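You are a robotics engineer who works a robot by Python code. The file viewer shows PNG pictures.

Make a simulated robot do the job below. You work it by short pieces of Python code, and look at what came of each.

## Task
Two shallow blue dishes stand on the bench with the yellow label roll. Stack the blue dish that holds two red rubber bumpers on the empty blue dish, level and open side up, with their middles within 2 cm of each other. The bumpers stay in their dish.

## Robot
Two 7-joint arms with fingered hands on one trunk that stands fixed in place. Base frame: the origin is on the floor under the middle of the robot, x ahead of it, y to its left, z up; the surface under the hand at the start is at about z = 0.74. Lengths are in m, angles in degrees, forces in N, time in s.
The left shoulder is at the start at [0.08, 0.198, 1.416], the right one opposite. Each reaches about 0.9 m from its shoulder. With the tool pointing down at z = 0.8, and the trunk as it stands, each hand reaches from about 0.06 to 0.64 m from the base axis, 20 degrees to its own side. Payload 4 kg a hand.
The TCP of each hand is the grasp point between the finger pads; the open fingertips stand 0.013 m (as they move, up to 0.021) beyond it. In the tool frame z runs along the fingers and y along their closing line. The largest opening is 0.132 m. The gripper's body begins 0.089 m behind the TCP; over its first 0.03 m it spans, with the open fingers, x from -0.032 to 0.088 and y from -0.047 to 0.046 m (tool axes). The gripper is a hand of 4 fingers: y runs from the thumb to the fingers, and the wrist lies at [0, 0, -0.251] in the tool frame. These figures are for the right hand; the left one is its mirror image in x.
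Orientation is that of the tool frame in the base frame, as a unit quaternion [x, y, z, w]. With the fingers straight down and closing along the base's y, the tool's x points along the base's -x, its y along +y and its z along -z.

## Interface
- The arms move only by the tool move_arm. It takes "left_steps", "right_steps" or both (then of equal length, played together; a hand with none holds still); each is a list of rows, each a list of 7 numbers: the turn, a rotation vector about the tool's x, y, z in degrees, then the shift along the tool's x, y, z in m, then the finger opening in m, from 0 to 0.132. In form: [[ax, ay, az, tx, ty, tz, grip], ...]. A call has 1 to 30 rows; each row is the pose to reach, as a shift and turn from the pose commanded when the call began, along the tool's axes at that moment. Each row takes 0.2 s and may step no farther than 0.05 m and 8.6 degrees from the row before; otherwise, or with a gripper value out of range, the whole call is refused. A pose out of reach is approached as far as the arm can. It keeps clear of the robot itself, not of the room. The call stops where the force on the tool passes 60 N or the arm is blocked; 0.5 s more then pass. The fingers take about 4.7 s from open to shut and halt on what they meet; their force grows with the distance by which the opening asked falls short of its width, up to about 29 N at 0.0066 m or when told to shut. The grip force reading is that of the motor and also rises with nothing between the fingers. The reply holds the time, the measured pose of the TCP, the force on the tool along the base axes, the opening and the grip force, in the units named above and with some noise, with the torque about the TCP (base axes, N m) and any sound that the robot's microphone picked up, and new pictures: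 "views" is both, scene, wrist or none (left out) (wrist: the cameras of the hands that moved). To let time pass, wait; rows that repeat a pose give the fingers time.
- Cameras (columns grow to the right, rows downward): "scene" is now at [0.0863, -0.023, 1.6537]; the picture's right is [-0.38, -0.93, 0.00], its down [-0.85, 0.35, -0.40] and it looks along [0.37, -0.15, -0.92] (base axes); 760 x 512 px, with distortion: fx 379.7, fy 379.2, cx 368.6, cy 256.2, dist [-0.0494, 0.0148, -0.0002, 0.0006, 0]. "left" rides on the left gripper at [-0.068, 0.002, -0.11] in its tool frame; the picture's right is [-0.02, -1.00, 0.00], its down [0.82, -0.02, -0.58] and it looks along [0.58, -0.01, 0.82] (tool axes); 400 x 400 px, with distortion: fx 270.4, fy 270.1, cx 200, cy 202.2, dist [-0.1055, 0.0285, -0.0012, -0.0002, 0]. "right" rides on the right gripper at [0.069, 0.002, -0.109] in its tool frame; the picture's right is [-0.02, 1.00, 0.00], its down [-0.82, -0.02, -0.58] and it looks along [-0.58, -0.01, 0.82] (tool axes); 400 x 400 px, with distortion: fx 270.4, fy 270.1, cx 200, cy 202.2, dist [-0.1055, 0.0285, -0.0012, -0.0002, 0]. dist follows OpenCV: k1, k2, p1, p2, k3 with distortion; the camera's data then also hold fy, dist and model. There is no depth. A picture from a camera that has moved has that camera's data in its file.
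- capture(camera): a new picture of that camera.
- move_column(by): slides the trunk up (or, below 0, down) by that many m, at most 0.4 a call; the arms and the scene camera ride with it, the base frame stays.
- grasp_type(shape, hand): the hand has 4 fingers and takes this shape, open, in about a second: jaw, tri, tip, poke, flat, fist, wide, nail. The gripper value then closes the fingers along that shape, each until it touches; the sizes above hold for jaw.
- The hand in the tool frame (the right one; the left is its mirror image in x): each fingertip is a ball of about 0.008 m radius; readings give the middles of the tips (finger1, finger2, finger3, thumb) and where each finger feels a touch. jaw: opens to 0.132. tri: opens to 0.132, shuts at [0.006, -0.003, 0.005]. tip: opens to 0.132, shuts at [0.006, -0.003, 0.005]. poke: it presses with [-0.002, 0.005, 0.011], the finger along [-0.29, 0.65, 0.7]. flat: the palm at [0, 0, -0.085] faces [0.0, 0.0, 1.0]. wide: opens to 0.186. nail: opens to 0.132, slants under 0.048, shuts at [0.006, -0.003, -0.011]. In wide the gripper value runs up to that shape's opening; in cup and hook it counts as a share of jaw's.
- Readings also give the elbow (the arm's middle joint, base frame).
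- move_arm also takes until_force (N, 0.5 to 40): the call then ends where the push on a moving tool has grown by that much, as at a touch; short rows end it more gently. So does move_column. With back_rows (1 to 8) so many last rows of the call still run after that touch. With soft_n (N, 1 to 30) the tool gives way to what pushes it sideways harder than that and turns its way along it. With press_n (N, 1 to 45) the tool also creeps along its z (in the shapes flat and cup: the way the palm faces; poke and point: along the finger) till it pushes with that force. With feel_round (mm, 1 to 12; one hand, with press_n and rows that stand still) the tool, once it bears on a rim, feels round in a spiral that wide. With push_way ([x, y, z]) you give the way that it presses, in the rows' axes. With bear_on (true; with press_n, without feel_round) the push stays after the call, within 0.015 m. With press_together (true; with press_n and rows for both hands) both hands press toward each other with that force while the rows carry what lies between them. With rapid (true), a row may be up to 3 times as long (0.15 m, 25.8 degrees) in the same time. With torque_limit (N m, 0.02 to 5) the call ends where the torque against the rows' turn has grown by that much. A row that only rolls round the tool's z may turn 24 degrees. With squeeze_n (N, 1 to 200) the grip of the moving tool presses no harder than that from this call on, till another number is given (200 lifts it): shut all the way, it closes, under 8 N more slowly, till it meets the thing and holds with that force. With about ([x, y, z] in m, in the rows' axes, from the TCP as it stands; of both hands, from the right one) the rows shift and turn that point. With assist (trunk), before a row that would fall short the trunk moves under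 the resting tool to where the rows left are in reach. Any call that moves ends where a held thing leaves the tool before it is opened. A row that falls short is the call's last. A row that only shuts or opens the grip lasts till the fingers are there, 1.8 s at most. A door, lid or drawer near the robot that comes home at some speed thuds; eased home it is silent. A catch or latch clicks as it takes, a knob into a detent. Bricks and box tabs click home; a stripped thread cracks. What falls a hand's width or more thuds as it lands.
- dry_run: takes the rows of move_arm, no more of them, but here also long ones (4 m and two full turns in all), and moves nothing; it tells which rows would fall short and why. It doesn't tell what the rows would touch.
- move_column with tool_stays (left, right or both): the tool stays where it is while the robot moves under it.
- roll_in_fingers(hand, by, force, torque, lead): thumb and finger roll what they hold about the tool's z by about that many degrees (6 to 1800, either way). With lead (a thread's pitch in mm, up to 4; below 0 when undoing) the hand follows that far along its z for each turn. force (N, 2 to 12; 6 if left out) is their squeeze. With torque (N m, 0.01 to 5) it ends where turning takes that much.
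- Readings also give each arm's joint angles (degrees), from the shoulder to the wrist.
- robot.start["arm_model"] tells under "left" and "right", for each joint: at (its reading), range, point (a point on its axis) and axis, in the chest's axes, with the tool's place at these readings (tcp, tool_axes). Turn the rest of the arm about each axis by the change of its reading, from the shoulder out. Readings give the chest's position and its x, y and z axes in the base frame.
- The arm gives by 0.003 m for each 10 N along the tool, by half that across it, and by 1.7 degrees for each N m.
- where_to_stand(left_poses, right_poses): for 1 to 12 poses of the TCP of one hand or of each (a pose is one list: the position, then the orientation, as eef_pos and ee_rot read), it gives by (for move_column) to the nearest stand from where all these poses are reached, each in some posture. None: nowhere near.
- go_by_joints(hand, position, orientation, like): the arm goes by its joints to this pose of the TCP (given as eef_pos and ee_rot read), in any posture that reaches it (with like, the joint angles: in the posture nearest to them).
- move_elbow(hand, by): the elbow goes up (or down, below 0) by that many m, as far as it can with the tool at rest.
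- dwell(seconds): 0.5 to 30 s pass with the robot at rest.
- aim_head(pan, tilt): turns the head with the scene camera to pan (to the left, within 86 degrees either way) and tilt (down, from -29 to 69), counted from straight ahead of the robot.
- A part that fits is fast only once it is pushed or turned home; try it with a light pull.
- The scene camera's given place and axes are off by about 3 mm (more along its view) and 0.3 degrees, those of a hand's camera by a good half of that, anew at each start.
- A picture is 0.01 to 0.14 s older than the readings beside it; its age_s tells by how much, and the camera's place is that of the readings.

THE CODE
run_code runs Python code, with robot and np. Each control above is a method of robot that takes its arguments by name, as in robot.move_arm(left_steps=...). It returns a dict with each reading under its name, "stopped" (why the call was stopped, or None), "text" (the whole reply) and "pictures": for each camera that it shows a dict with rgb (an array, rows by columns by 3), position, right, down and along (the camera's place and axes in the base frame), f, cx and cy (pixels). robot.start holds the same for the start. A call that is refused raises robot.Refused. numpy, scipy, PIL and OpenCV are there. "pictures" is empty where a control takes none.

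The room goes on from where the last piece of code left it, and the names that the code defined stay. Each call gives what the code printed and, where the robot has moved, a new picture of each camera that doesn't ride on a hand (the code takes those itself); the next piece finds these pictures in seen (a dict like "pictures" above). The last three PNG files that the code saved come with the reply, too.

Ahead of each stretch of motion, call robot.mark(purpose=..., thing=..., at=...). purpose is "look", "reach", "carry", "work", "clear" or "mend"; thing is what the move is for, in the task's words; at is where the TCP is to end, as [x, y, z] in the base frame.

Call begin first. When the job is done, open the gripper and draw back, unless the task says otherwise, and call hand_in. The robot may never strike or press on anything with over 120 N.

Request:
begin()

```text
The code runs in /workdir/runs/start0.
time: 0.0
left_eef_pos: [0.3859, 0.0515, 0.9458]
left_ee_rot: [0.0, 1.0, 0.0, -0.001]
left_ft_force: [-0.5, 0.8, 1.0]
left_moment: [0.0, 0.02, 0.01]
left_finger_gap: 0.132
left_finger_force: 0.0
left_shape: jaw
left_fingertips: [[-0.0179, 0.0735, 0.0048], [0.0185, 0.0743, 0.0046], [0.0179, -0.0739, 0.0053], [-0.0182, -0.0734, 0.006]]
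left_joint angles: [-25.6, -23.7, 49.7, 84.0, 124.4, 142.2, -120.0]
left_elbow: [0.1141, 0.1808, 1.1302]
right_eef_pos: [0.3593, -0.2846, 1.0109]
right_ee_rot: [0.001, 1.0, 0.0, -0.001]
right_ft_force: [-0.2, 0.3, 0.5]
right_moment: [-0.02, 0.0, 0.01]
right_finger_gap: 0.1317
right_finger_force: 0.0
right_shape: jaw
right_fingertips: [[0.0178, 0.0739, 0.0049], [-0.0176, 0.0743, 0.0052], [-0.0179, -0.0741, 0.0052], [0.0184, -0.0744, 0.0056]]
right_joint angles: [17.3, -43.0, 72.9, 85.1, 114.9, 153.9, 7.6]
right_elbow: [0.082, -0.1973, 1.1663]
trunk travel left (down, up): [-0.826, 0.014]
chest position: [0.0023, 0.0007, 1.416]
chest axes: [[1.0, -0.0004, -0.0011], [0.0004, 1.0, 0.0004], [0.0011, -0.0004, 1.0]]
head pan, tilt: [-22.2, 66.4]
at 0 s; pictures: scene
```

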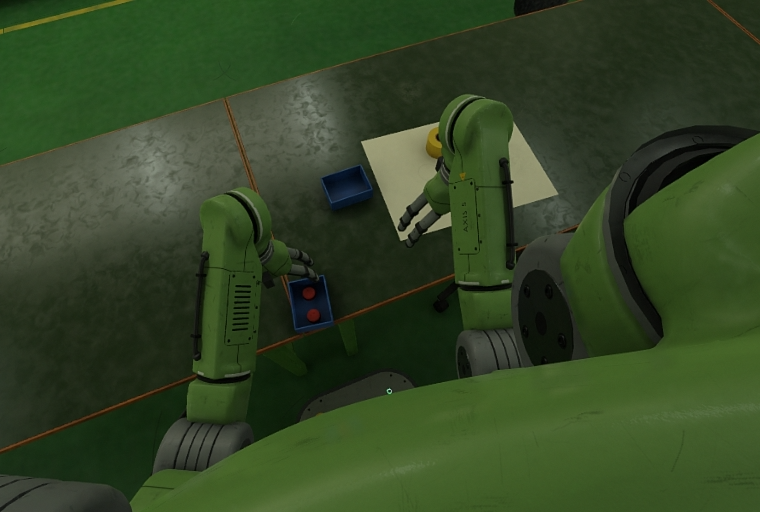

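```python
from PIL import Image
import cv2
print(robot.start.keys())
P={}
for c in ['scene','left','right']:
    r=robot.capture(camera=c)
    p=r['pictures'][c]; P[c]=p
    print(c,{k:v for k,v in p.items() if k!='rgb'})
im=Image.fromarray(P['scene']['rgb']).crop((260,140,420,350)).resize((960,1260),Image.BICUBIC); im.save('s.png')
Image.fromarray(P['left']['rgb']).resize((800,800),Image.BICUBIC).save('l.png')
Image.fromarray(P['right']['rgb']).resize((800,800),Image.BICUBIC).save('r.png')
print(robot.start['arm_model'])
```

```text
dict_keys(['stopped', 'text', 'time', 'left_eef_pos', 'left_ee_rot', 'left_ft_force', 'left_moment', 'left_finger_gap', 'left_finger_force', 'left_shape', 'left_fingertips', 'left_joint angles', 'left_elbow', 'right_eef_pos', 'right_ee_rot', 'right_ft_force', 'right_moment', 'right_finger_gap', 'right_finger_force', 'right_shape', 'right_fingertips', 'right_joint angles', 'right_elbow', 'trunk travel left (down, up)', 'chest position', 'chest axes', 'head pan, tilt', 'pictures', 'arm_model'])
scene {'position': array([ 0.0863, -0.023 ,  1.6537]), 'right': array([-0.3789, -0.9254,  0.    ]), 'down': array([-0.8485,  0.3474, -0.3992]), 'along': array([ 0.3695, -0.1513, -0.9168]), 'f': 379.7, 'cx': 368.6, 'cy': 256.2, 'fy': 379.2, 'dist': array([-0.0494,  0.0148, -0.0002,  0.0006,  0.    ]), 'model': 'radial', 'age_s': 0.045}
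left {'position': array([0.4545, 0.0535, 1.0567]), 'right': array([ 0.0241, -0.9997, -0.0011]), 'down': array([-0.8154, -0.0202,  0.5785]), 'along': array([-0.5783, -0.013 , -0.8156]), 'f': 270.4, 'cx': 200.0, 'cy': 202.2, 'fy': 270.1, 'dist': array([-0.1055,  0.0285, -0.0012, -0.0002,  0.    ]), 'model': 'radial', 'age_s': 0.055}
right {'position': array([ 0.292 , -0.284 ,  1.1202]), 'right': array([2.530e-02, 9.997e-01, 8.000e-04]), 'down': array([ 0.8151, -0.0211,  0.5789]), 'along': array([ 0.5787, -0.014 , -0.8154]), 'f': 270.4, 'cx': 200.0, 'cy': 202.2, 'fy': 270.1, 'dist': array([-0.1055,  0.0285, -0.0012, -0.0002,  0.    ]), 'model': 'radial', 'age_s': 0.039}
{'left': {'at': [-25.65, -23.73, 49.75, 84.02, 124.37, 142.23, -120.0], 'range': [[-107.0, 107.0], [-66.0, 124.0], [-26.0, 95.0], [2.0, 147.0], [-164.0, 164.0], [-164.0, 164.0], [-172.0, 172.0]], 'point': [[0.0783, 0.1982, 0.1002], [0.0784, 0.1981, 0.0001], [0.0177, 0.2273, -0.1537], [0.1134, 0.1814, -0.2887], [0.2072, 0.1363, -0.2889], [0.3829, 0.052, -0.2176], [0.383, 0.0519, -0.2876]], 'axis': [[-0.0011, 0.0004, 1.0], [-0.4329, -0.9015, -0.0001], [-0.4329, -0.9015, -0.0001], [-0.4329, -0.9015, -0.0001], [-0.8465, 0.4065, -0.3437], [-0.4333, 0.7502, 0.4994], [-0.0012, 0.0004, 1.0]], 'slides': [False, False, False, False, False, False, False], 'tcp': [0.3832, 0.0519, -0.469], 'tool_axes': [[-1.0, 0.0004, -0.0012], [0.0004, 1.0, -0.0004], [0.0012, -0.0004, -1.0]]}, 'right': {'at': [17.34, -42.95, 72.87, 85.13, 114.88, 153.89, 7.56], 'range': [[-107.0, 107.0], [-66.0, 124.0], [-26.0, 95.0], [2.0, 147.0], [-164.0, 164.0], [-164.0, 164.0], [-172.0, 172.0]], 'point': [[0.0783, -0.1969, 0.1004], [0.0784, -0.1969, 0.0003], [-0.0307, -0.1629, -0.1227], [0.0792, -0.1972, -0.2502], [0.1782, -0.2281, -0.2414], [0.3576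, -0.2841, -0.1534], [0.3576, -0.2841, -0.2234]], 'axis': [[0.0011, -0.0004, -1.0], [-0.2981, -0.9545, 0.0001], [-0.2981, -0.9545, 0.0001], [-0.2981, -0.9545, 0.0001], [0.8643, -0.2699, 0.4244], [0.8591, 0.1133, -0.4991], [0.0013, -0.0004, -1.0]], 'slides': [False, False, False, False, False, False, False], 'tcp': [0.3579, -0.2842, -0.4047], 'tool_axes': [[-1.0, 0.0006, -0.0013], [0.0006, 1.0, -0.0004], [0.0013, -0.0004, -1.0]]}}
at 0 s; pictures: s.png, l.png, r.png
```

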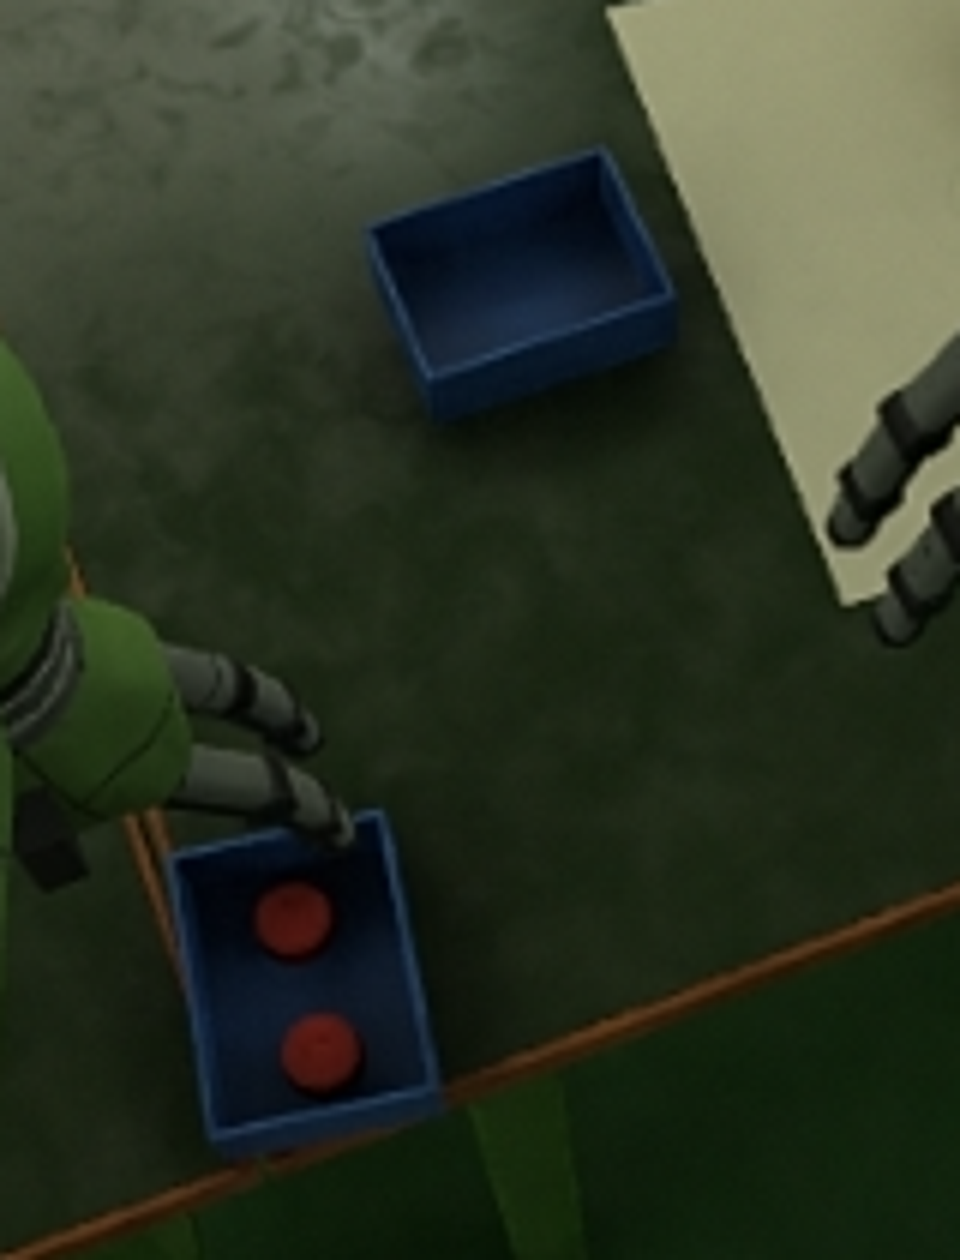

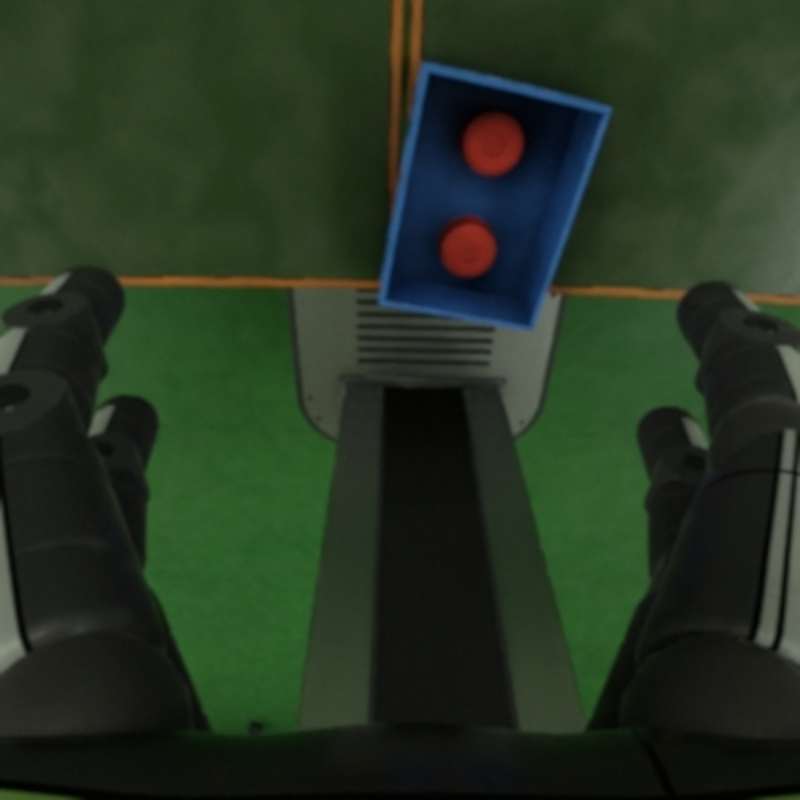

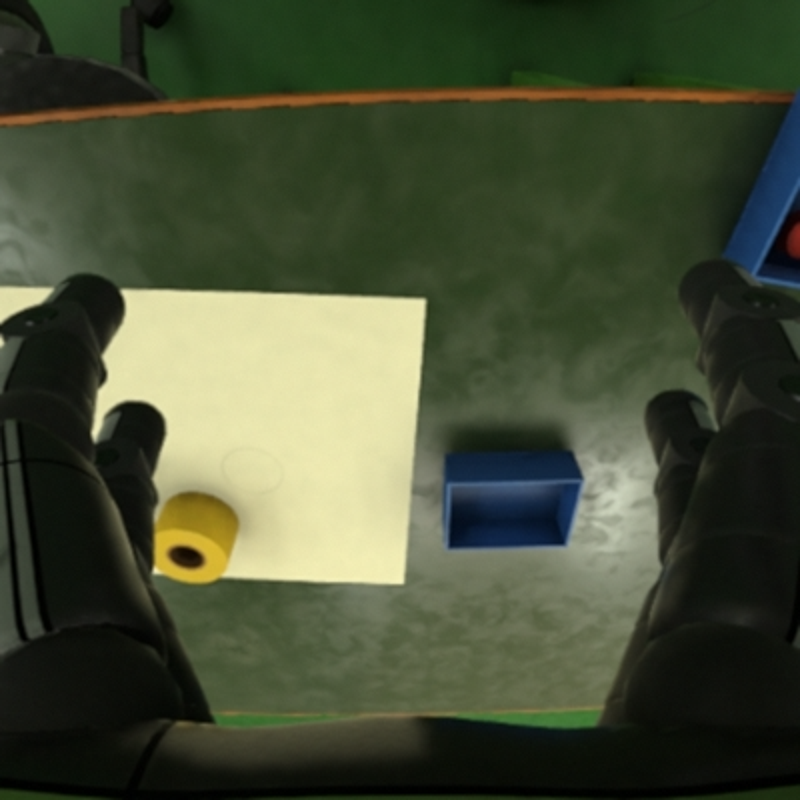

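```python
def K(p): return np.array([[p['f'],0,p['cx']],[0,p['fy'],p['cy']],[0,0,1.]])
def ray(p,uv):
    n=cv2.undistortPoints(np.array([[uv]],float),K(p),np.array(p['dist']))[0,0]
    d=n[0]*p['right']+n[1]*p['down']+p['along']; return np.array(p['position']),d/np.linalg.norm(d)
def onz(p,uv,z):
    o,d=ray(p,uv); return o+d*(z-o[2])/d[2]
def tri(obs):
    A=np.zeros((3,3));b=np.zeros(3);R=[]
    for p,uv in obs:
        o,d=ray(p,uv);M=np.eye(3)-np.outer(d,d);A+=M;b+=M@o;R.append((o,M))
    x=np.linalg.solve(A,b); return x,[float(np.linalg.norm(M@(x-o))) for o,M in R]
def proj(p,X):
    X=np.atleast_2d(X)-p['position']; C=np.stack([X@p['right'],X@p['down'],X@p['along']],1)
    return cv2.projectPoints(C,np.zeros(3),np.zeros(3),K(p),np.array(p['dist']))[0][:,0]
S=lambda x,y:((x+.5)/6-.5+260,(y+.5)/6-.5+140)
H=lambda x,y:((x+.5)/2-.5,(y+.5)/2-.5)
np.set_printoptions(precision=4,suppress=True)
print('full')
for s,l in [((170,856),(424,62)),((384,811),(611,108)),((438,1088),(532,330)),((211,1141),(379,304))]:
    print(tri([(P['scene'],S(*s)),(P['left'],H(*l))]))
print('empty')
for s,l in [((367,232),(569,547)),((603,148),(446,549)),((677,295),(445,482)),((430,383),(583,480))]:
    print(tri([(P['scene'],S(*s)),(P['right'],H(*l))]))
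print('paper')
for s,l in [((608,10),(405,584)),((843,605),(426,298))]:
    print(tri([(P['scene'],S(*s)),(P['right'],H(*l))]))
print('bottom')
for s,l in [((675,340),(446,454)),((437,423),(573,451))]:
    print(tri([(P['scene'],S(*s)),(P['right'],H(*l))]))
def zoom(p,box,k,name,g=1.0):
    a=p['rgb'].astype(float)/255; a=(a**g*255).astype(np.uint8)
    Image.fromarray(a).crop(box).resize(((box[2]-box[0])*k,(box[3]-box[1])*k),Image.BICUBIC).save(name)
zoom(P['left'],(170,15,325,180),6,'l.png',.7)
zoom(P['right'],(205,205,310,290),10,'r.png',.7)
```

```text
full
(array([0.446 , 0.0423, 0.7861]), [0.00112217631209027, 0.0011221763120902195])
(array([ 0.4315, -0.0446,  0.7846]), [0.0014153682561889825, 0.0014153682561888993])
(array([ 0.3156, -0.0252,  0.7844]), [0.0012829874795058202, 0.001282987479505794])
(array([0.3293, 0.0622, 0.7853]), [0.00035725735004559227, 0.000357257350045626])
empty
(array([ 0.7025, -0.1329,  0.7846]), [0.000718471518496583, 0.0007184715184966639])
(array([ 0.7091, -0.2512,  0.7781]), [0.0016435650852313027, 0.0016435650852312667])
(array([ 0.6229, -0.2536,  0.774 ]), [0.0010873406220697672, 0.0010873406220698642])
(array([ 0.6189, -0.133 ,  0.7795]), [0.00045197927153121524, 0.00045197927153128794])
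paper
(array([ 0.8119, -0.2935,  0.7434]), [0.002347649861937174, 0.002347649861937163])
(array([ 0.4639, -0.2688,  0.7405]), [0.0011532455747751006, 0.0011532455747750978])
bottom
(array([ 0.6186, -0.251 ,  0.7424]), [0.0018684048697608163, 0.0018684048697607063])
(array([ 0.6188, -0.1327,  0.7422]), [0.0017212384079377011, 0.0017212384079376517])
at 0 s; pictures: l.png, r.png
```

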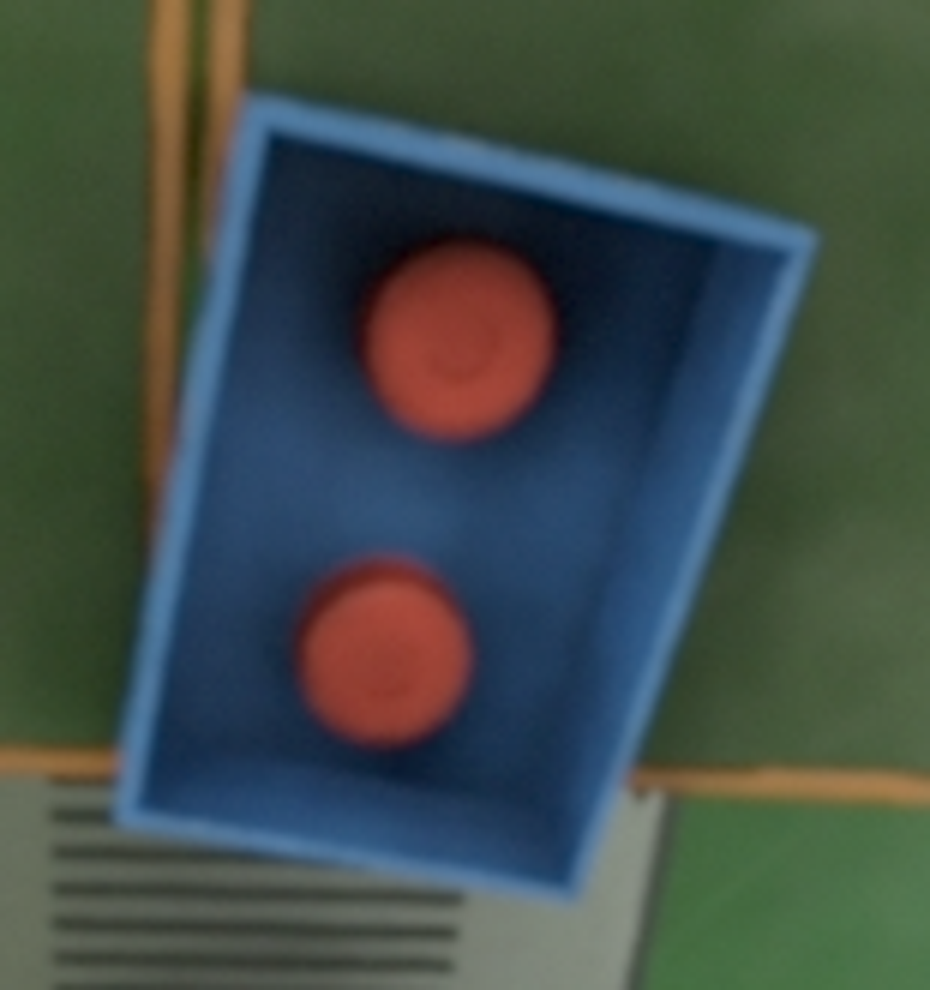

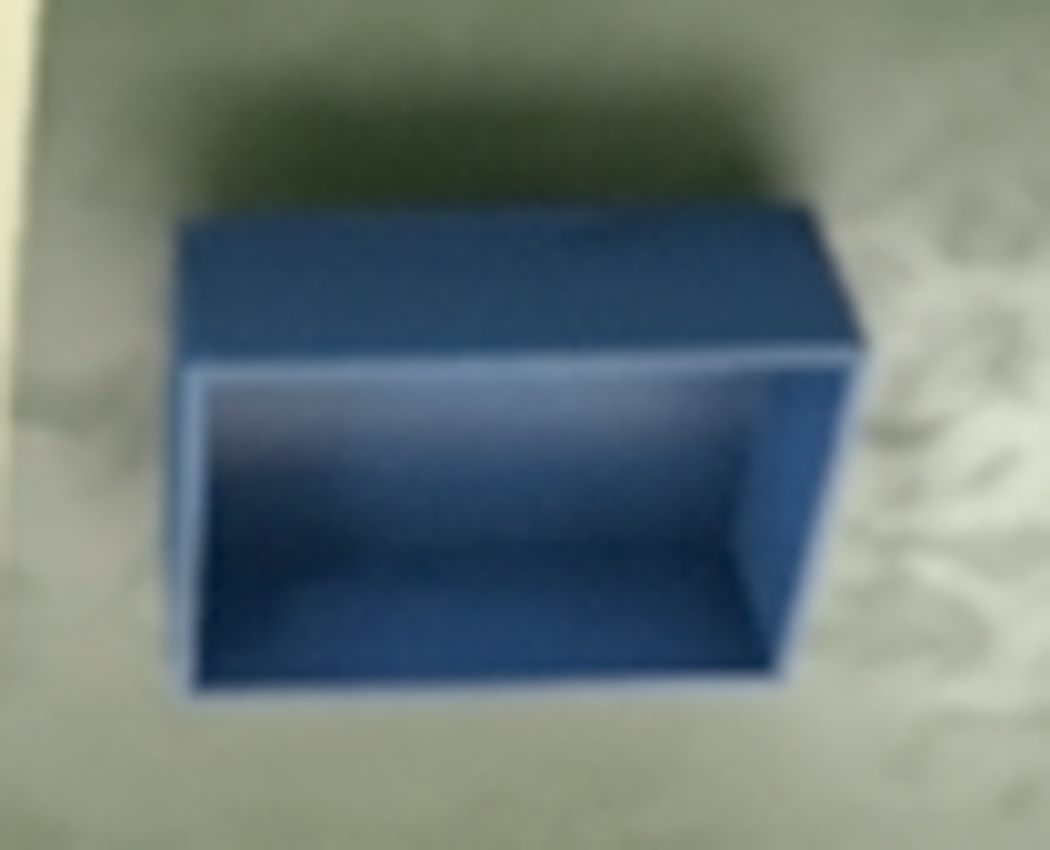

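```python
from scipy.spatial.transform import Rotation as Ro, Slerp
R0=Ro.from_quat([0,1,0,0])
def Ry(y): return Ro.from_euler('z',y,degrees=True)*R0
def pose(p,y): return list(map(float,p))+list(map(float,Ry(y).as_quat()))
for hand in ['left','right']:
    for yaw in [-88,92,2]:
        ps=[pose([.381,.009,.77],-9.5),pose([.381,.009,.88],-9.5),pose([.663,-.193,.86],yaw),pose([.663,-.193,.805],yaw),pose([.663,-.193,.90],yaw)]
        try:
            r=robot.where_to_stand(**{hand+'_poses':ps}); print(hand,yaw,r['text'])
        except Exception as e: print(hand,yaw,e)
def avg(c,n=8):
    ps=[robot.capture(camera=c)['pictures'][c] for i in range(n)]
    p=dict(ps[0]); p['rgb']=np.mean([q['rgb'] for q in ps],0).round().astype(np.uint8)
    for k in ['position','right','down','along']: p[k]=np.mean([q[k] for q in ps],0)
    return p
P={c:avg(c) for c in ['scene','left','right']}
zoom(P['right'],(340,30,400,160),8,'r.png',.6)
zoom(P['scene'],(275,265,345,345),12,'s.png',.6)
zoom(P['scene'],(310,155,385,220),12,'s2.png',.6)
```

```text
left -88 by: None
left 92 by: None
left 2 by: None
right -88 by: None
right 92 by: None
right 2 by: None
at 0 s; pictures: scene, r.png, s.png, s2.png
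```

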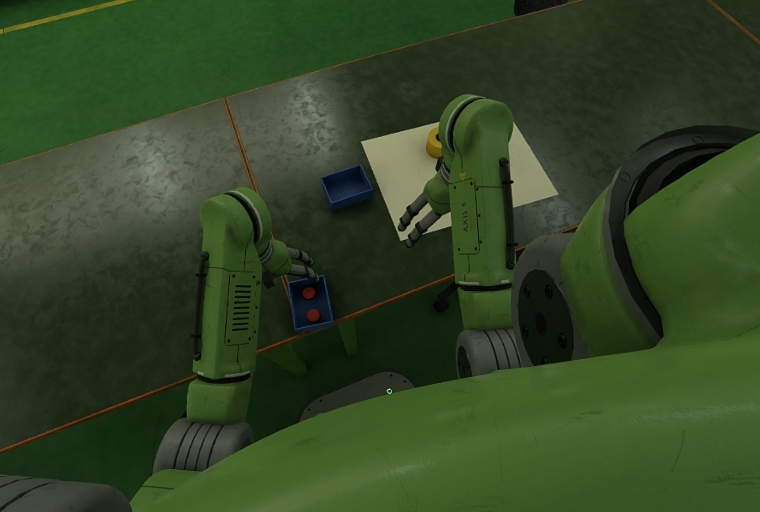

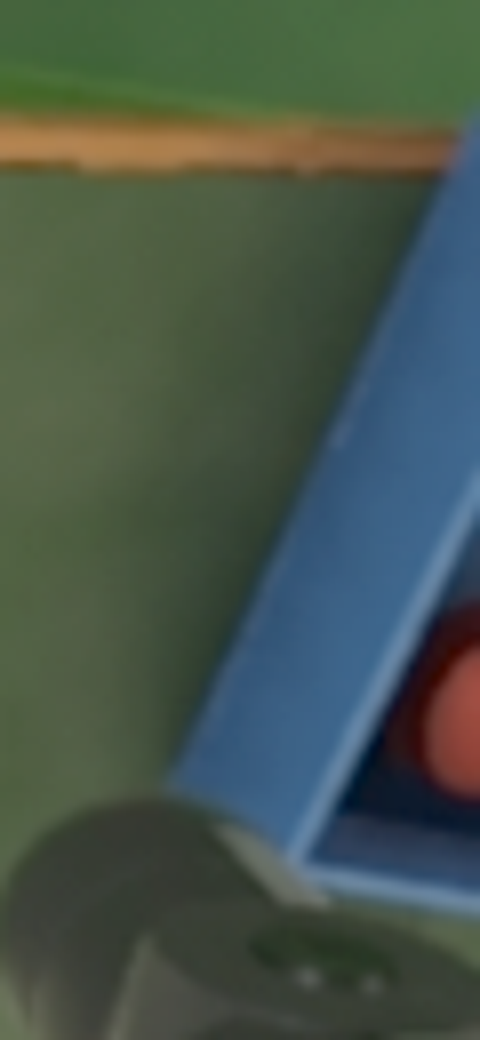

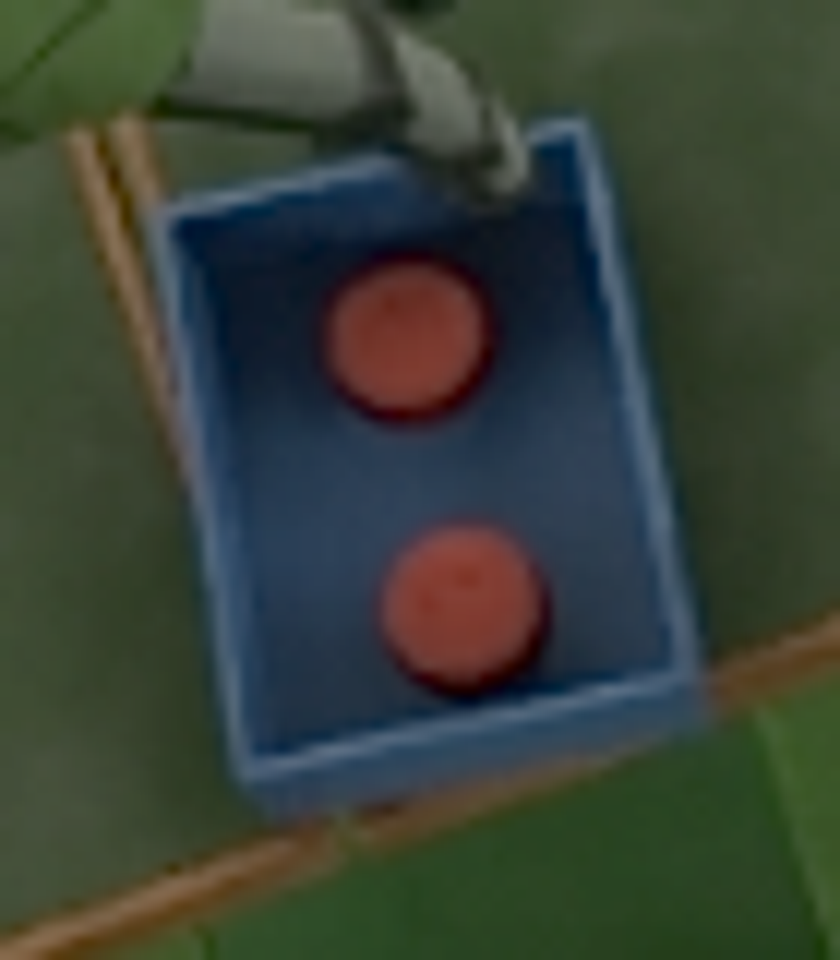

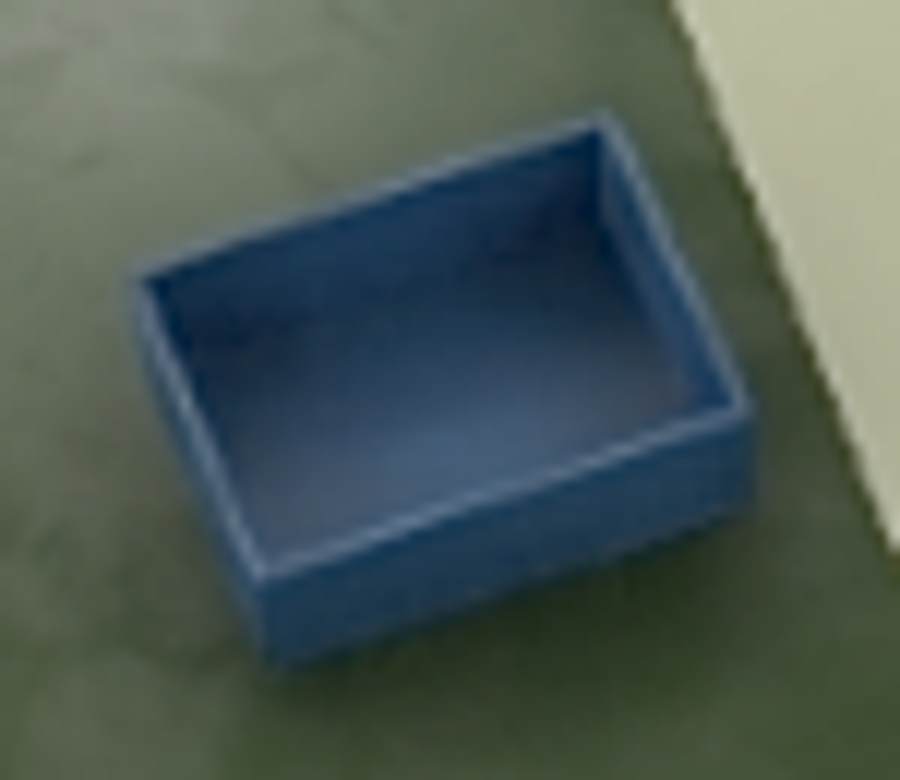

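```python
for hand in ['right','left']:
    for p,y in [([.381,.009,.77],-9.5),([.381,.009,.88],-9.5),([.663,-.193,.805],-88),([.663,-.193,.805],92),([.663,-.193,.86],-88),([.663,-.193,.86],2),([.64,-.193,.81],-88),([.62,-.193,.81],-88)]:
        r=robot.where_to_stand(**{hand+'_poses':[pose(p,y)]}); print(hand,p,y,r['text'])
AM=robot.start['arm_model']
def fk(hand,q):
    m=AM[hand]; R=np.eye(3); t=np.zeros(3); pts=[]
    for i in range(7):
        a=np.array(m['axis'][i]);a=a/np.linalg.norm(a); p=np.array(m['point'][i])
        pts.append(R@p+t)
        Ri=Ro.from_rotvec(a*np.radians(q[i]-m['at'][i])).as_matrix()
        t=t+R@(p-Ri@p); R=R@Ri
    return R@np.array(m['tcp'])+t, R@np.array(m['tool_axes']).T, np.array(pts)
for h in AM:
    pt=np.array(AM[h]['point']); print(np.linalg.norm(np.diff(pt,axis=0),axis=1))
```

```text
right [0.381, 0.009, 0.77] -9.5 by: None
right [0.381, 0.009, 0.88] -9.5 by: None
right [0.663, -0.193, 0.805] -88 by: -0.3
right [0.663, -0.193, 0.805] 92 by: -0.3
right [0.663, -0.193, 0.86] -88 by: -0.3
right [0.663, -0.193, 0.86] 2 by: -0.3
right [0.64, -0.193, 0.81] -88 by: -0.3
right [0.62, -0.193, 0.81] -88 by: -0.3
left [0.381, 0.009, 0.77] -9.5 by: -0.1
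left [0.381, 0.009, 0.88] -9.5 by: 0.0
left [0.663, -0.193, 0.805] -88 by: None
left [0.663, -0.193, 0.805] 92 by: None
left [0.663, -0.193, 0.86] -88 by: None
left [0.663, -0.193, 0.86] 2 by: None
left [0.64, -0.193, 0.81] -88 by: None
left [0.62, -0.193, 0.81] -88 by: None
[0.1001 0.1679 0.1717 0.1041 0.2075 0.07  ]
[0.1001 0.1679 0.1718 0.1041 0.2075 0.07  ]
at 0 s; pictures: scene
```

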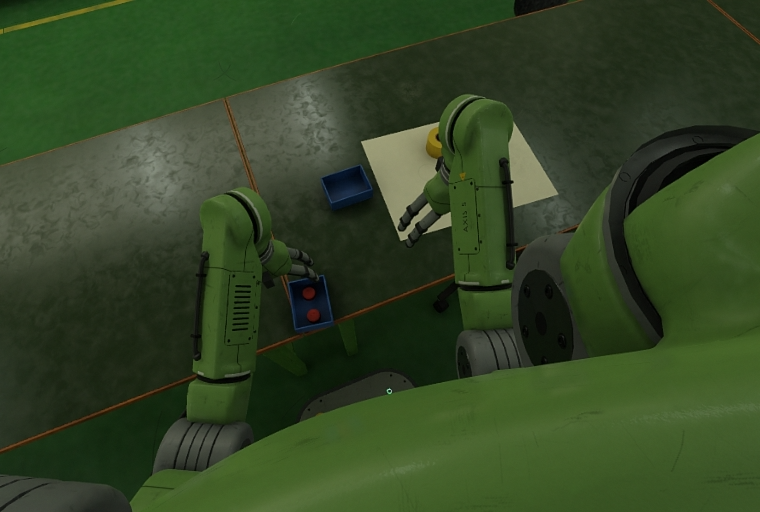

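```python
from scipy.optimize import least_squares
C0=np.array(robot.start['chest position'])
def ik(hand,p,R,dz,q0,w=1e-5):
    rg=np.array(AM[hand]['range'])
    def f(q):
        t,Rm,_=fk(hand,q)
        return np.r_[t+C0+[0,0,dz]-p,0.2*Ro.from_matrix(Rm@R.as_matrix().T).as_rotvec(),w*(q-q0)]
    s=least_squares(f,np.clip(q0,rg[:,0]+2.1,rg[:,1]-2.1),bounds=(rg[:,0]+2,rg[:,1]-2))
    return s.x,np.linalg.norm(s.fun[:6])
q0=np.array(AM['right']['at'])
for dz in [0,-.05,-.1,-.15,-.2,-.25,-.3]:
    q=q0
    for p,y in [([.381,.009,.77],-9.5),([.381,.009,.86],-9.5),([.663,-.193,.86],-88),([.663,-.193,.805],-88)]:
        q,e=ik('right',np.array(p),Ry(y),dz,q)
        print(dz,p,q.round(0),round(e,4),(fk('right',q)[2][3]+C0+[0,0,dz]).round(3))
for lp in [[.36,.33,.95],[.36,.30,.9]]:
    ps=[pose([.381,.009,.77],-9.5),pose([.381,.009,.86],-9.5),pose([.663,-.193,.86],-88),pose([.663,-.193,.805],-88)]
    print(robot.where_to_stand(right_poses=ps,left_poses=[pose(lp,0)]*4)['text'])
    print(robot.where_to_stand(right_poses=ps[:2],left_poses=[pose(lp,0)]*2)['text'])
```

```text
0 [0.381, 0.009, 0.77] [-34.  -9.  30.  59. 151.  97. 105.] 0.0 [ 0.138 -0.158  1.107]
0 [0.381, 0.009, 0.86] [-34. -18.  45.  67. 141. 116.  95.] 0.0 [ 0.128 -0.164  1.123]
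0 [0.663, -0.193, 0.86] [ -0.  62. -12.  19. 157.  80. 156.] 0.007 [ 0.381 -0.195  1.257]
0 [0.663, -0.193, 0.805] [ -0.  57. -12.  19. 161.  69. 159.] 0.0263 [ 0.366 -0.195  1.232]
-0.05 [0.381, 0.009, 0.77] [-34. -13.  36.  67. 145. 108.  99.] 0.0 [ 0.13  -0.163  1.061]
-0.05 [0.381, 0.009, 0.86] [-34. -21.  52.  71. 135. 128.  88.] 0.0 [ 0.129 -0.164  1.083]
-0.05 [0.663, -0.193, 0.86] [ -0.  49.   5.  28. 150.  99. 148.] 0.0 [ 0.366 -0.195  1.188]
-0.05 [0.663, -0.193, 0.805] [ -0.  62. -12.  19. 158.  79. 156.] 0.0086 [ 0.38  -0.195  1.205]
-0.1 [0.381, 0.009, 0.77] [-34. -16.  40.  73. 139. 121.  93.] 0.0 [ 0.128 -0.165  1.016]
-0.1 [0.381, 0.009, 0.86] [-34. -23.  59.  73. 126. 140.  80.] 0.0 [ 0.133 -0.161  1.047]
-0.1 [0.663, -0.193, 0.86] [ -0.  43.  15.  34. 143. 113. 141.] 0.0 [ 0.357 -0.195  1.135]
-0.1 [0.663, -0.193, 0.805] [ -0.  51.   3.  28. 150.  97. 149.] 0.0 [ 0.367 -0.195  1.139]
-0.15 [0.381, 0.009, 0.77] [-34. -16.  43.  79. 130. 135.  84.] 0.0 [ 0.131 -0.162  0.972]
-0.15 [0.381, 0.009, 0.86] [-34. -25.  69.  70. 116. 152.  70.] 0.0 [ 0.139 -0.156  1.018]
-0.15 [0.663, -0.193, 0.86] [ -0.  41.  21.  38. 136. 124. 135.] 0.0 [ 0.356 -0.195  1.094]
-0.15 [0.663, -0.193, 0.805] [ -0.  44.  13.  35. 143. 112. 142.] 0.0 [ 0.357 -0.195  1.083]
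-0.2 [0.381, 0.009, 0.77] [-34. -16.  46.  84. 117. 152.  70.] 0.0 [ 0.139 -0.156  0.928]
-0.2 [0.381, 0.009, 0.86] [-34. -29.  84.  63. 108. 162.  61.] 0.0 [ 0.144 -0.153  1.002]
-0.2 [0.663, -0.193, 0.86] [ -0.  41.  28.  37. 130. 135. 128.] 0.0 [ 0.36  -0.195  1.062]
-0.2 [0.663, -0.193, 0.805] [ -0.  41.  20.  38. 137. 124. 135.] 0.0 [ 0.356 -0.195  1.042]
-0.25 [0.381, 0.009, 0.77] [-34. -22.  65.  75. 108. 162.  61.] 0.0 [ 0.144 -0.153  0.912]
-0.25 [0.381, 0.009, 0.86] [-34. -33.  93.  61. 108. 162.  61.] 0.0171 [ 0.14  -0.156  0.973]
-0.25 [0.663, -0.193, 0.86] [ -0.  42.  32.  36. 122. 145. 121.] 0.0 [ 0.366 -0.195  1.034]
-0.25 [0.663, -0.193, 0.805] [ -0.  41.  25.  40. 130. 135. 128.] 0.0 [ 0.36  -0.195  1.006]
-0.3 [0.381, 0.009, 0.77] [-34. -30.  88.  60. 108. 162.  61.] 0.0 [ 0.144 -0.153  0.912]
-0.3 [0.381, 0.009, 0.86] [-34. -35.  93.  71. 108. 162.  61.] 0.0465 [ 0.134 -0.16   0.92 ]
-0.3 [0.663, -0.193, 0.86] [ -0.  47.  32.  38. 109. 160. 107.] 0.0 [ 0.375 -0.195  1.004]
-0.3 [0.663, -0.193, 0.805] [ -0.  45.  23.  46. 118. 150. 117.] 0.0 [ 0.369 -0.195  0.968]
by: None
by: None
by: None
by: None
at 0 s; pictures: scene
```

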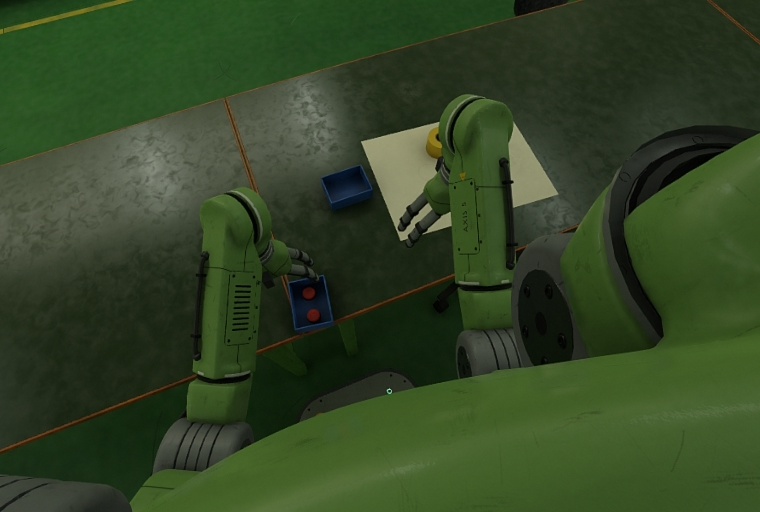

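```python
print(robot.where_to_stand(left_poses=[pose([.381,-.009,.77],9.5),pose([.381,-.009,.86],9.5)])['text'])
def row(p0,Ra,p,Rb,g):
    return list(map(float,np.r_[np.degrees((Ra.inv()*Rb).as_rotvec()),Ra.inv().apply(np.array(p)-p0),g]))
st=robot.start
cur={h:(np.array(st[h+'_eef_pos']),Ro.from_quat(st[h+'_ee_rot'])) for h in ['left','right']}
L=[row(*cur['left'],[.37,.32,.97],Ry(0),.132)]*7
for yaw in [-88,92]:
  Rr=[row(*cur['right'],p,Ry(y),.132) for p,y in [([.37,-.15,.96],-5),([.381,.009,.86],-9.5),([.381,.009,.77],-9.5),([.381,.009,.86],-9.5),([.55,-.1,.86],yaw/2),([.663,-.193,.86],yaw),([.663,-.193,.805],yaw)]]
  print(robot.dry_run(left_steps=L,right_steps=Rr)['text'])
for x in [.5,.55,.58,.6]:
    print(x,robot.where_to_stand(right_poses=[pose([x,-.193,.81],-88)])['text'])
```

```text
by: -0.1
right hand would fall short: row 6, 7 (row 6: the arm is stretched; short by 0.012 m and 4.0 degrees; the last pose is in reach with the trunk moved by -0.1 m; with assist the robot looks for a place from which the rows are in reach)
left fingertips at the last pose, as now bent (base frame): [[0.386, 0.394, 0.966], [0.35, 0.394, 0.966], [0.35, 0.246, 0.966], [0.386, 0.246, 0.966]]
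right fingertips at the last pose, as now bent (base frame): [[0.736, -0.172, 0.801], [0.738, -0.208, 0.801], [0.59, -0.213, 0.801], [0.588, -0.177, 0.801]]
right hand would fall short: row 6, 7 (row 6: the arm is stretched; short by 0.014 m and 4.0 degrees; the last pose is in reach with the trunk moved by -0.1 m; with assist the robot looks for a place from which the rows are in reach)
left fingertips at the last pose, as now bent (base frame): [[0.386, 0.394, 0.966], [0.35, 0.394, 0.966], [0.35, 0.246, 0.966], [0.386, 0.246, 0.966]]
right fingertips at the last pose, as now bent (base frame): [[0.59, -0.213, 0.801], [0.588, -0.177, 0.801], [0.736, -0.172, 0.801], [0.738, -0.208, 0.801]]
0.5 by: -0.1
0.55 by: -0.2
0.58 by: -0.3
0.6 by: -0.3
at 0 s; pictures: scene
```

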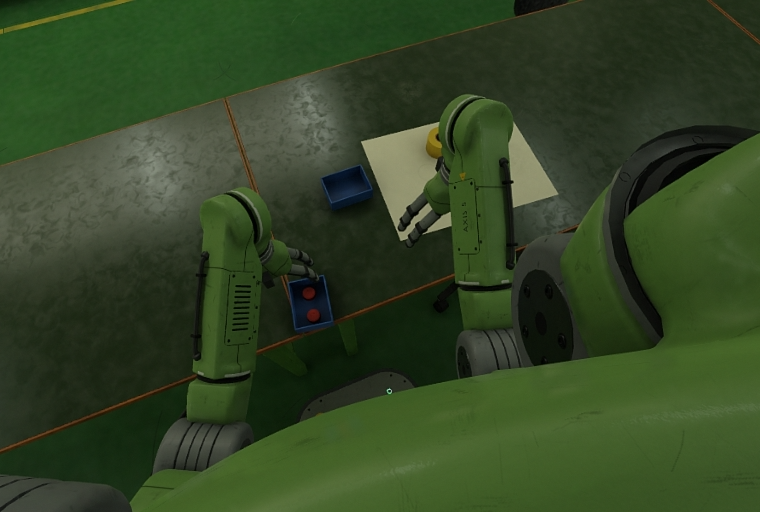

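```python
def ease(n): 
    t=np.arange(1,n+1)/n; return t*t*(3-2*t)
def line(c,p,R,n,g0,g1):
    p0,Ra=c; rv=(Ra.inv()*R).as_rotvec()
    return [row(p0,Ra,p0+(np.array(p)-p0)*s,Ra*Ro.from_rotvec(rv*s),g0+(g1-g0)*s) for s in ease(n)]
def show(r,h='right'):
    print('stopped',r['stopped'],'t',r['time'])
    for k in r:
        if k.startswith(h) or k in('chest position','sound'): print(' ',k,r[k])
robot.mark(purpose='reach',thing='blue dish that holds two red rubber bumpers',at=[.378,.010,.86])
r=robot.move_arm(left_steps=line(cur['left'],[.37,.34,1.0],Ry(0),12,.132,.132),right_steps=line(cur['right'],[.378,.010,1.0],Ry(-9.5),12,.132,.118),views='wrist')
show(r); show(r,'left')
cur['right']=(np.array([.378,.010,1.0]),Ry(-9.5))
A1=avg('right'); Image.fromarray(A1['rgb']).resize((800,800),Image.BICUBIC).save('r0.png')
if r['stopped'] is None and r['right_eef_pos'][2]>.99 and r['left_eef_pos'][2]>.98:
    r=robot.move_column(by=-.14); show(r); show(r,'left')
    cur['right']=(np.array([.378,.010,.86]),Ry(-9.5))
    A2=avg('right'); Image.fromarray(A2['rgb']).resize((800,800),Image.BICUBIC).save('r.png')
```

```text
stopped stopped in row 2 (right hand): the arm was blocked (arm near the robot's body); the commanded pose is now the measured one t 0.8
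  right_eef_pos [0.3612, -0.2834, 1.0102]
  right_ee_rot [0.001, 1.0, 0.001, -0.001]
  right_ft_force [0.2, 0.3, 0.1]
  right_moment [-0.03, 0.0, -0.01]
  right_finger_gap 0.1317
  right_finger_force 0.1
  right_shape jaw
  right_fingertips [[0.0178, 0.0739, 0.0049], [-0.0176, 0.0743, 0.0052], [-0.0179, -0.0741, 0.0052], [0.0184, -0.0744, 0.0056]]
  right_joint angles [17.1, -43.0, 73.1, 84.9, 114.6, 154.2, 7.6]
  right_elbow [0.0796, -0.1976, 1.1655]
  right joints allow a turn about the tool's z of [170.0, 0.0]
  chest position [0.0024, 0.0005, 1.416]
stopped stopped in row 2 (right hand): the arm was blocked (arm near the robot's body); the commanded pose is now the measured one t 0.8
  left_eef_pos [0.386, 0.052, 0.9465]
  left_ee_rot [0.001, 1.0, 0.001, -0.001]
  left_ft_force [0.0, 0.2, 0.1]
  left_moment [-0.02, 0.01, 0.02]
  left_finger_gap 0.132
  left_finger_force 0.3
  left_shape jaw
  left_fingertips [[-0.0179, 0.0735, 0.0048], [0.0185, 0.0743, 0.0046], [0.0179, -0.0739, 0.0053], [-0.0182, -0.0734, 0.006]]
  left_joint angles [-25.4, -23.9, 50.1, 83.9, 124.2, 142.5, -120.4]
  left_elbow [0.1141, 0.1808, 1.1302]
  left joints allow a turn about the tool's z of [60.0, -310.0]
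  chest position [0.0024, 0.0005, 1.416]
at 1 s; pictures: scene, r0.png
```

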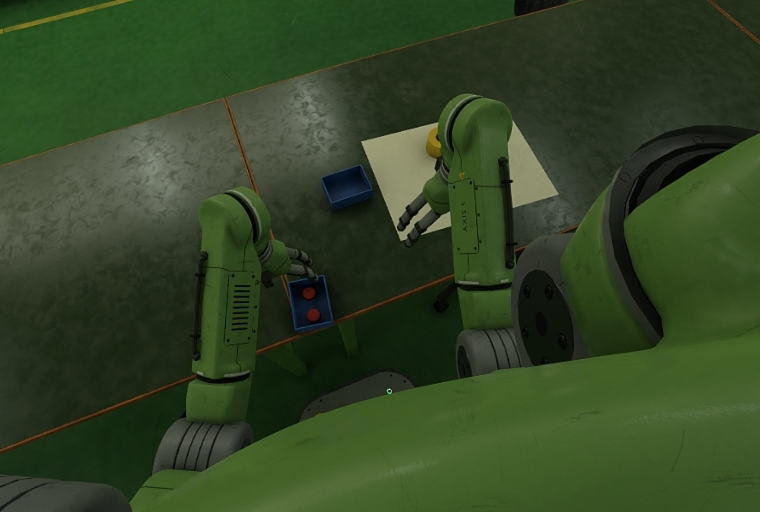

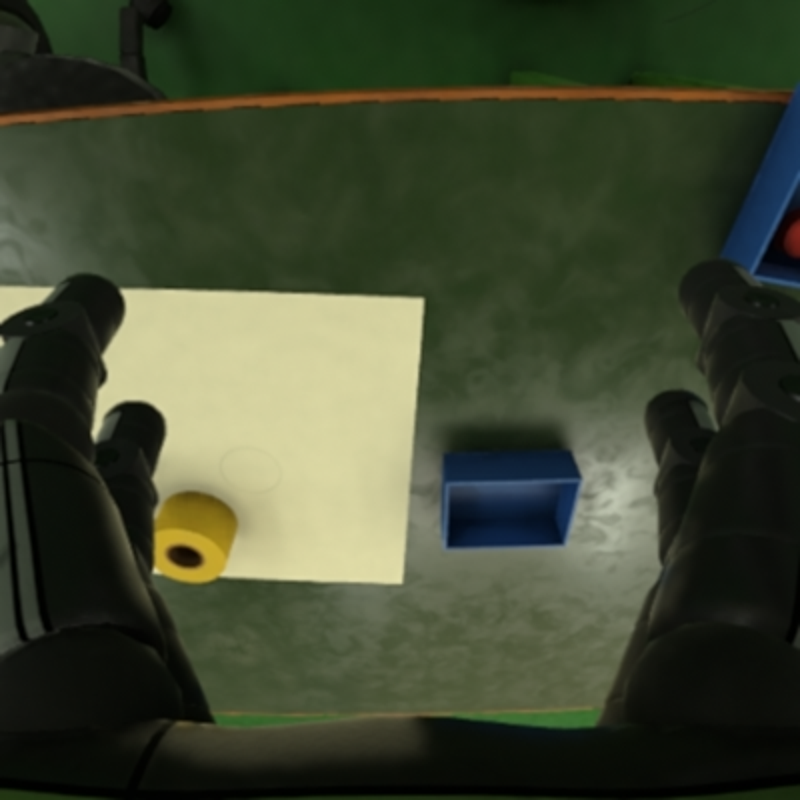

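```python
print(r['text'])
cur={h:(np.array(r[h+'_eef_pos']),Ro.from_quat(r[h+'_ee_rot'])) for h in ['left','right']}
def bez(c,ctrl,R,n,g0,g1,rs=(0,1)):
    p0,Ra=c; rv=(Ra.inv()*R).as_rotvec(); pts=np.array([p0]+[list(x) for x in ctrl],float)
    from scipy.special import comb
    u=np.linspace(0,1,400); m=len(pts)-1
    B=sum(comb(m,i)*(u**i*(1-u)**(m-i))[:,None]*pts[i] for i in range(m+1))
    d=np.r_[0,np.cumsum(np.linalg.norm(np.diff(B,axis=0),axis=1))]; d/=d[-1]
    out=[]
    for s in ease(n):
        p=np.array([np.interp(s,d,B[:,k]) for k in range(3)]); sr=np.clip((s-rs[0])/(rs[1]-rs[0]),0,1)
        out.append(row(p0,Ra,p,Ra*Ro.from_rotvec(rv*sr),g0+(g1-g0)*s))
    return out
L=line(cur['left'],[.37,.34,1.0],Ry(0),14,.132,.132)
for name,ctrl in [('same',[[.378,.010,1.0]]),('lower',[[.378,.010,.88]]),('fwd',[[.44,-.2,.98],[.378,.010,1.0]]),('fwd low',[[.42,-.22,.95],[.378,.010,.95]]),('fwd2',[[.46,-.28,.98],[.378,.010,.97]])]:
    print(name,robot.dry_run(left_steps=L,right_steps=bez(cur['right'],ctrl,Ry(-9.5),14,.132,.118))['text'])
```

```text
time: 0.8
left_eef_pos: [0.386, 0.052, 0.9465]
left_ee_rot: [0.001, 1.0, 0.001, -0.001]
left_ft_force: [0.0, 0.2, 0.1]
left_moment: [-0.02, 0.01, 0.02]
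left_finger_gap: 0.132
left_finger_force: 0.3
left_shape: jaw
left_fingertips: [[-0.0179, 0.0735, 0.0048], [0.0185, 0.0743, 0.0046], [0.0179, -0.0739, 0.0053], [-0.0182, -0.0734, 0.006]]
left_joint angles: [-25.4, -23.9, 50.1, 83.9, 124.2, 142.5, -120.4]
left_elbow: [0.1141, 0.1808, 1.1302]
right_eef_pos: [0.3612, -0.2834, 1.0102]
right_ee_rot: [0.001, 1.0, 0.001, -0.001]
right_ft_force: [0.2, 0.3, 0.1]
right_moment: [-0.03, 0.0, -0.01]
right_finger_gap: 0.1317
right_finger_force: 0.1
right_shape: jaw
right_fingertips: [[0.0178, 0.0739, 0.0049], [-0.0176, 0.0743, 0.0052], [-0.0179, -0.0741, 0.0052], [0.0184, -0.0744, 0.0056]]
right_joint angles: [17.1, -43.0, 73.1, 84.9, 114.6, 154.2, 7.6]
right_elbow: [0.0796, -0.1976, 1.1655]
left joints allow a turn about the tool's z of: [60.0, -310.0]
right joints allow a turn about the tool's z of: [170.0, 0.0]
trunk travel left (down, up): [-0.826, 0.014]
chest position: [0.0024, 0.0005, 1.416]
chest axes: [[1.0, 0.0001, -0.0012], [-0.0001, 1.0, 0.0005], [0.0012, -0.0005, 1.0]]
head pan, tilt: [-22.2, 66.4]
stops so far: 1
stopped in row 2 (right hand): the arm was blocked (arm near the robot's body); the commanded pose is now the measured one
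same every row is in reach
left fingertips at the last pose, as now bent (base frame): [[0.386, 0.415, 0.995], [0.35, 0.415, 0.995], [0.35, 0.267, 0.996], [0.386, 0.267, 0.996]]
right fingertips at the last pose, as now bent (base frame): [[0.37, 0.086, 0.996], [0.406, 0.08, 0.996], [0.381, -0.066, 0.996], [0.346, -0.06, 0.996]]
lower every row is in reach
left fingertips at the last pose, as now bent (base frame): [[0.386, 0.415, 0.995], [0.35, 0.415, 0.995], [0.35, 0.267, 0.996], [0.386, 0.267, 0.996]]
right fingertips at the last pose, as now bent (base frame): [[0.37, 0.086, 0.876], [0.406, 0.08, 0.876], [0.381, -0.066, 0.876], [0.346, -0.06, 0.876]]
fwd every row is in reach
left fingertips at the last pose, as now bent (base frame): [[0.386, 0.415, 0.995], [0.35, 0.415, 0.995], [0.35, 0.267, 0.996], [0.386, 0.267, 0.996]]
right fingertips at the last pose, as now bent (base frame): [[0.37, 0.086, 0.996], [0.406, 0.08, 0.996], [0.381, -0.066, 0.996], [0.346, -0.06, 0.996]]
fwd low every row is in reach
left fingertips at the last pose, as now bent (base frame): [[0.386, 0.415, 0.995], [0.35, 0.415, 0.995], [0.35, 0.267, 0.996], [0.386, 0.267, 0.996]]
right fingertips at the last pose, as now bent (base frame): [[0.37, 0.086, 0.946], [0.406, 0.08, 0.946], [0.381, -0.066, 0.946], [0.346, -0.06, 0.946]]
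fwd2 every row is in reach
left fingertips at the last pose, as now bent (base frame): [[0.386, 0.415, 0.995], [0.35, 0.415, 0.995], [0.35, 0.267, 0.996], [0.386, 0.267, 0.996]]
right fingertips at the last pose, as now bent (base frame): [[0.37, 0.086, 0.966], [0.406, 0.08, 0.966], [0.381, -0.066, 0.966], [0.346, -0.06, 0.966]]
at 1 s; pictures: scene
```

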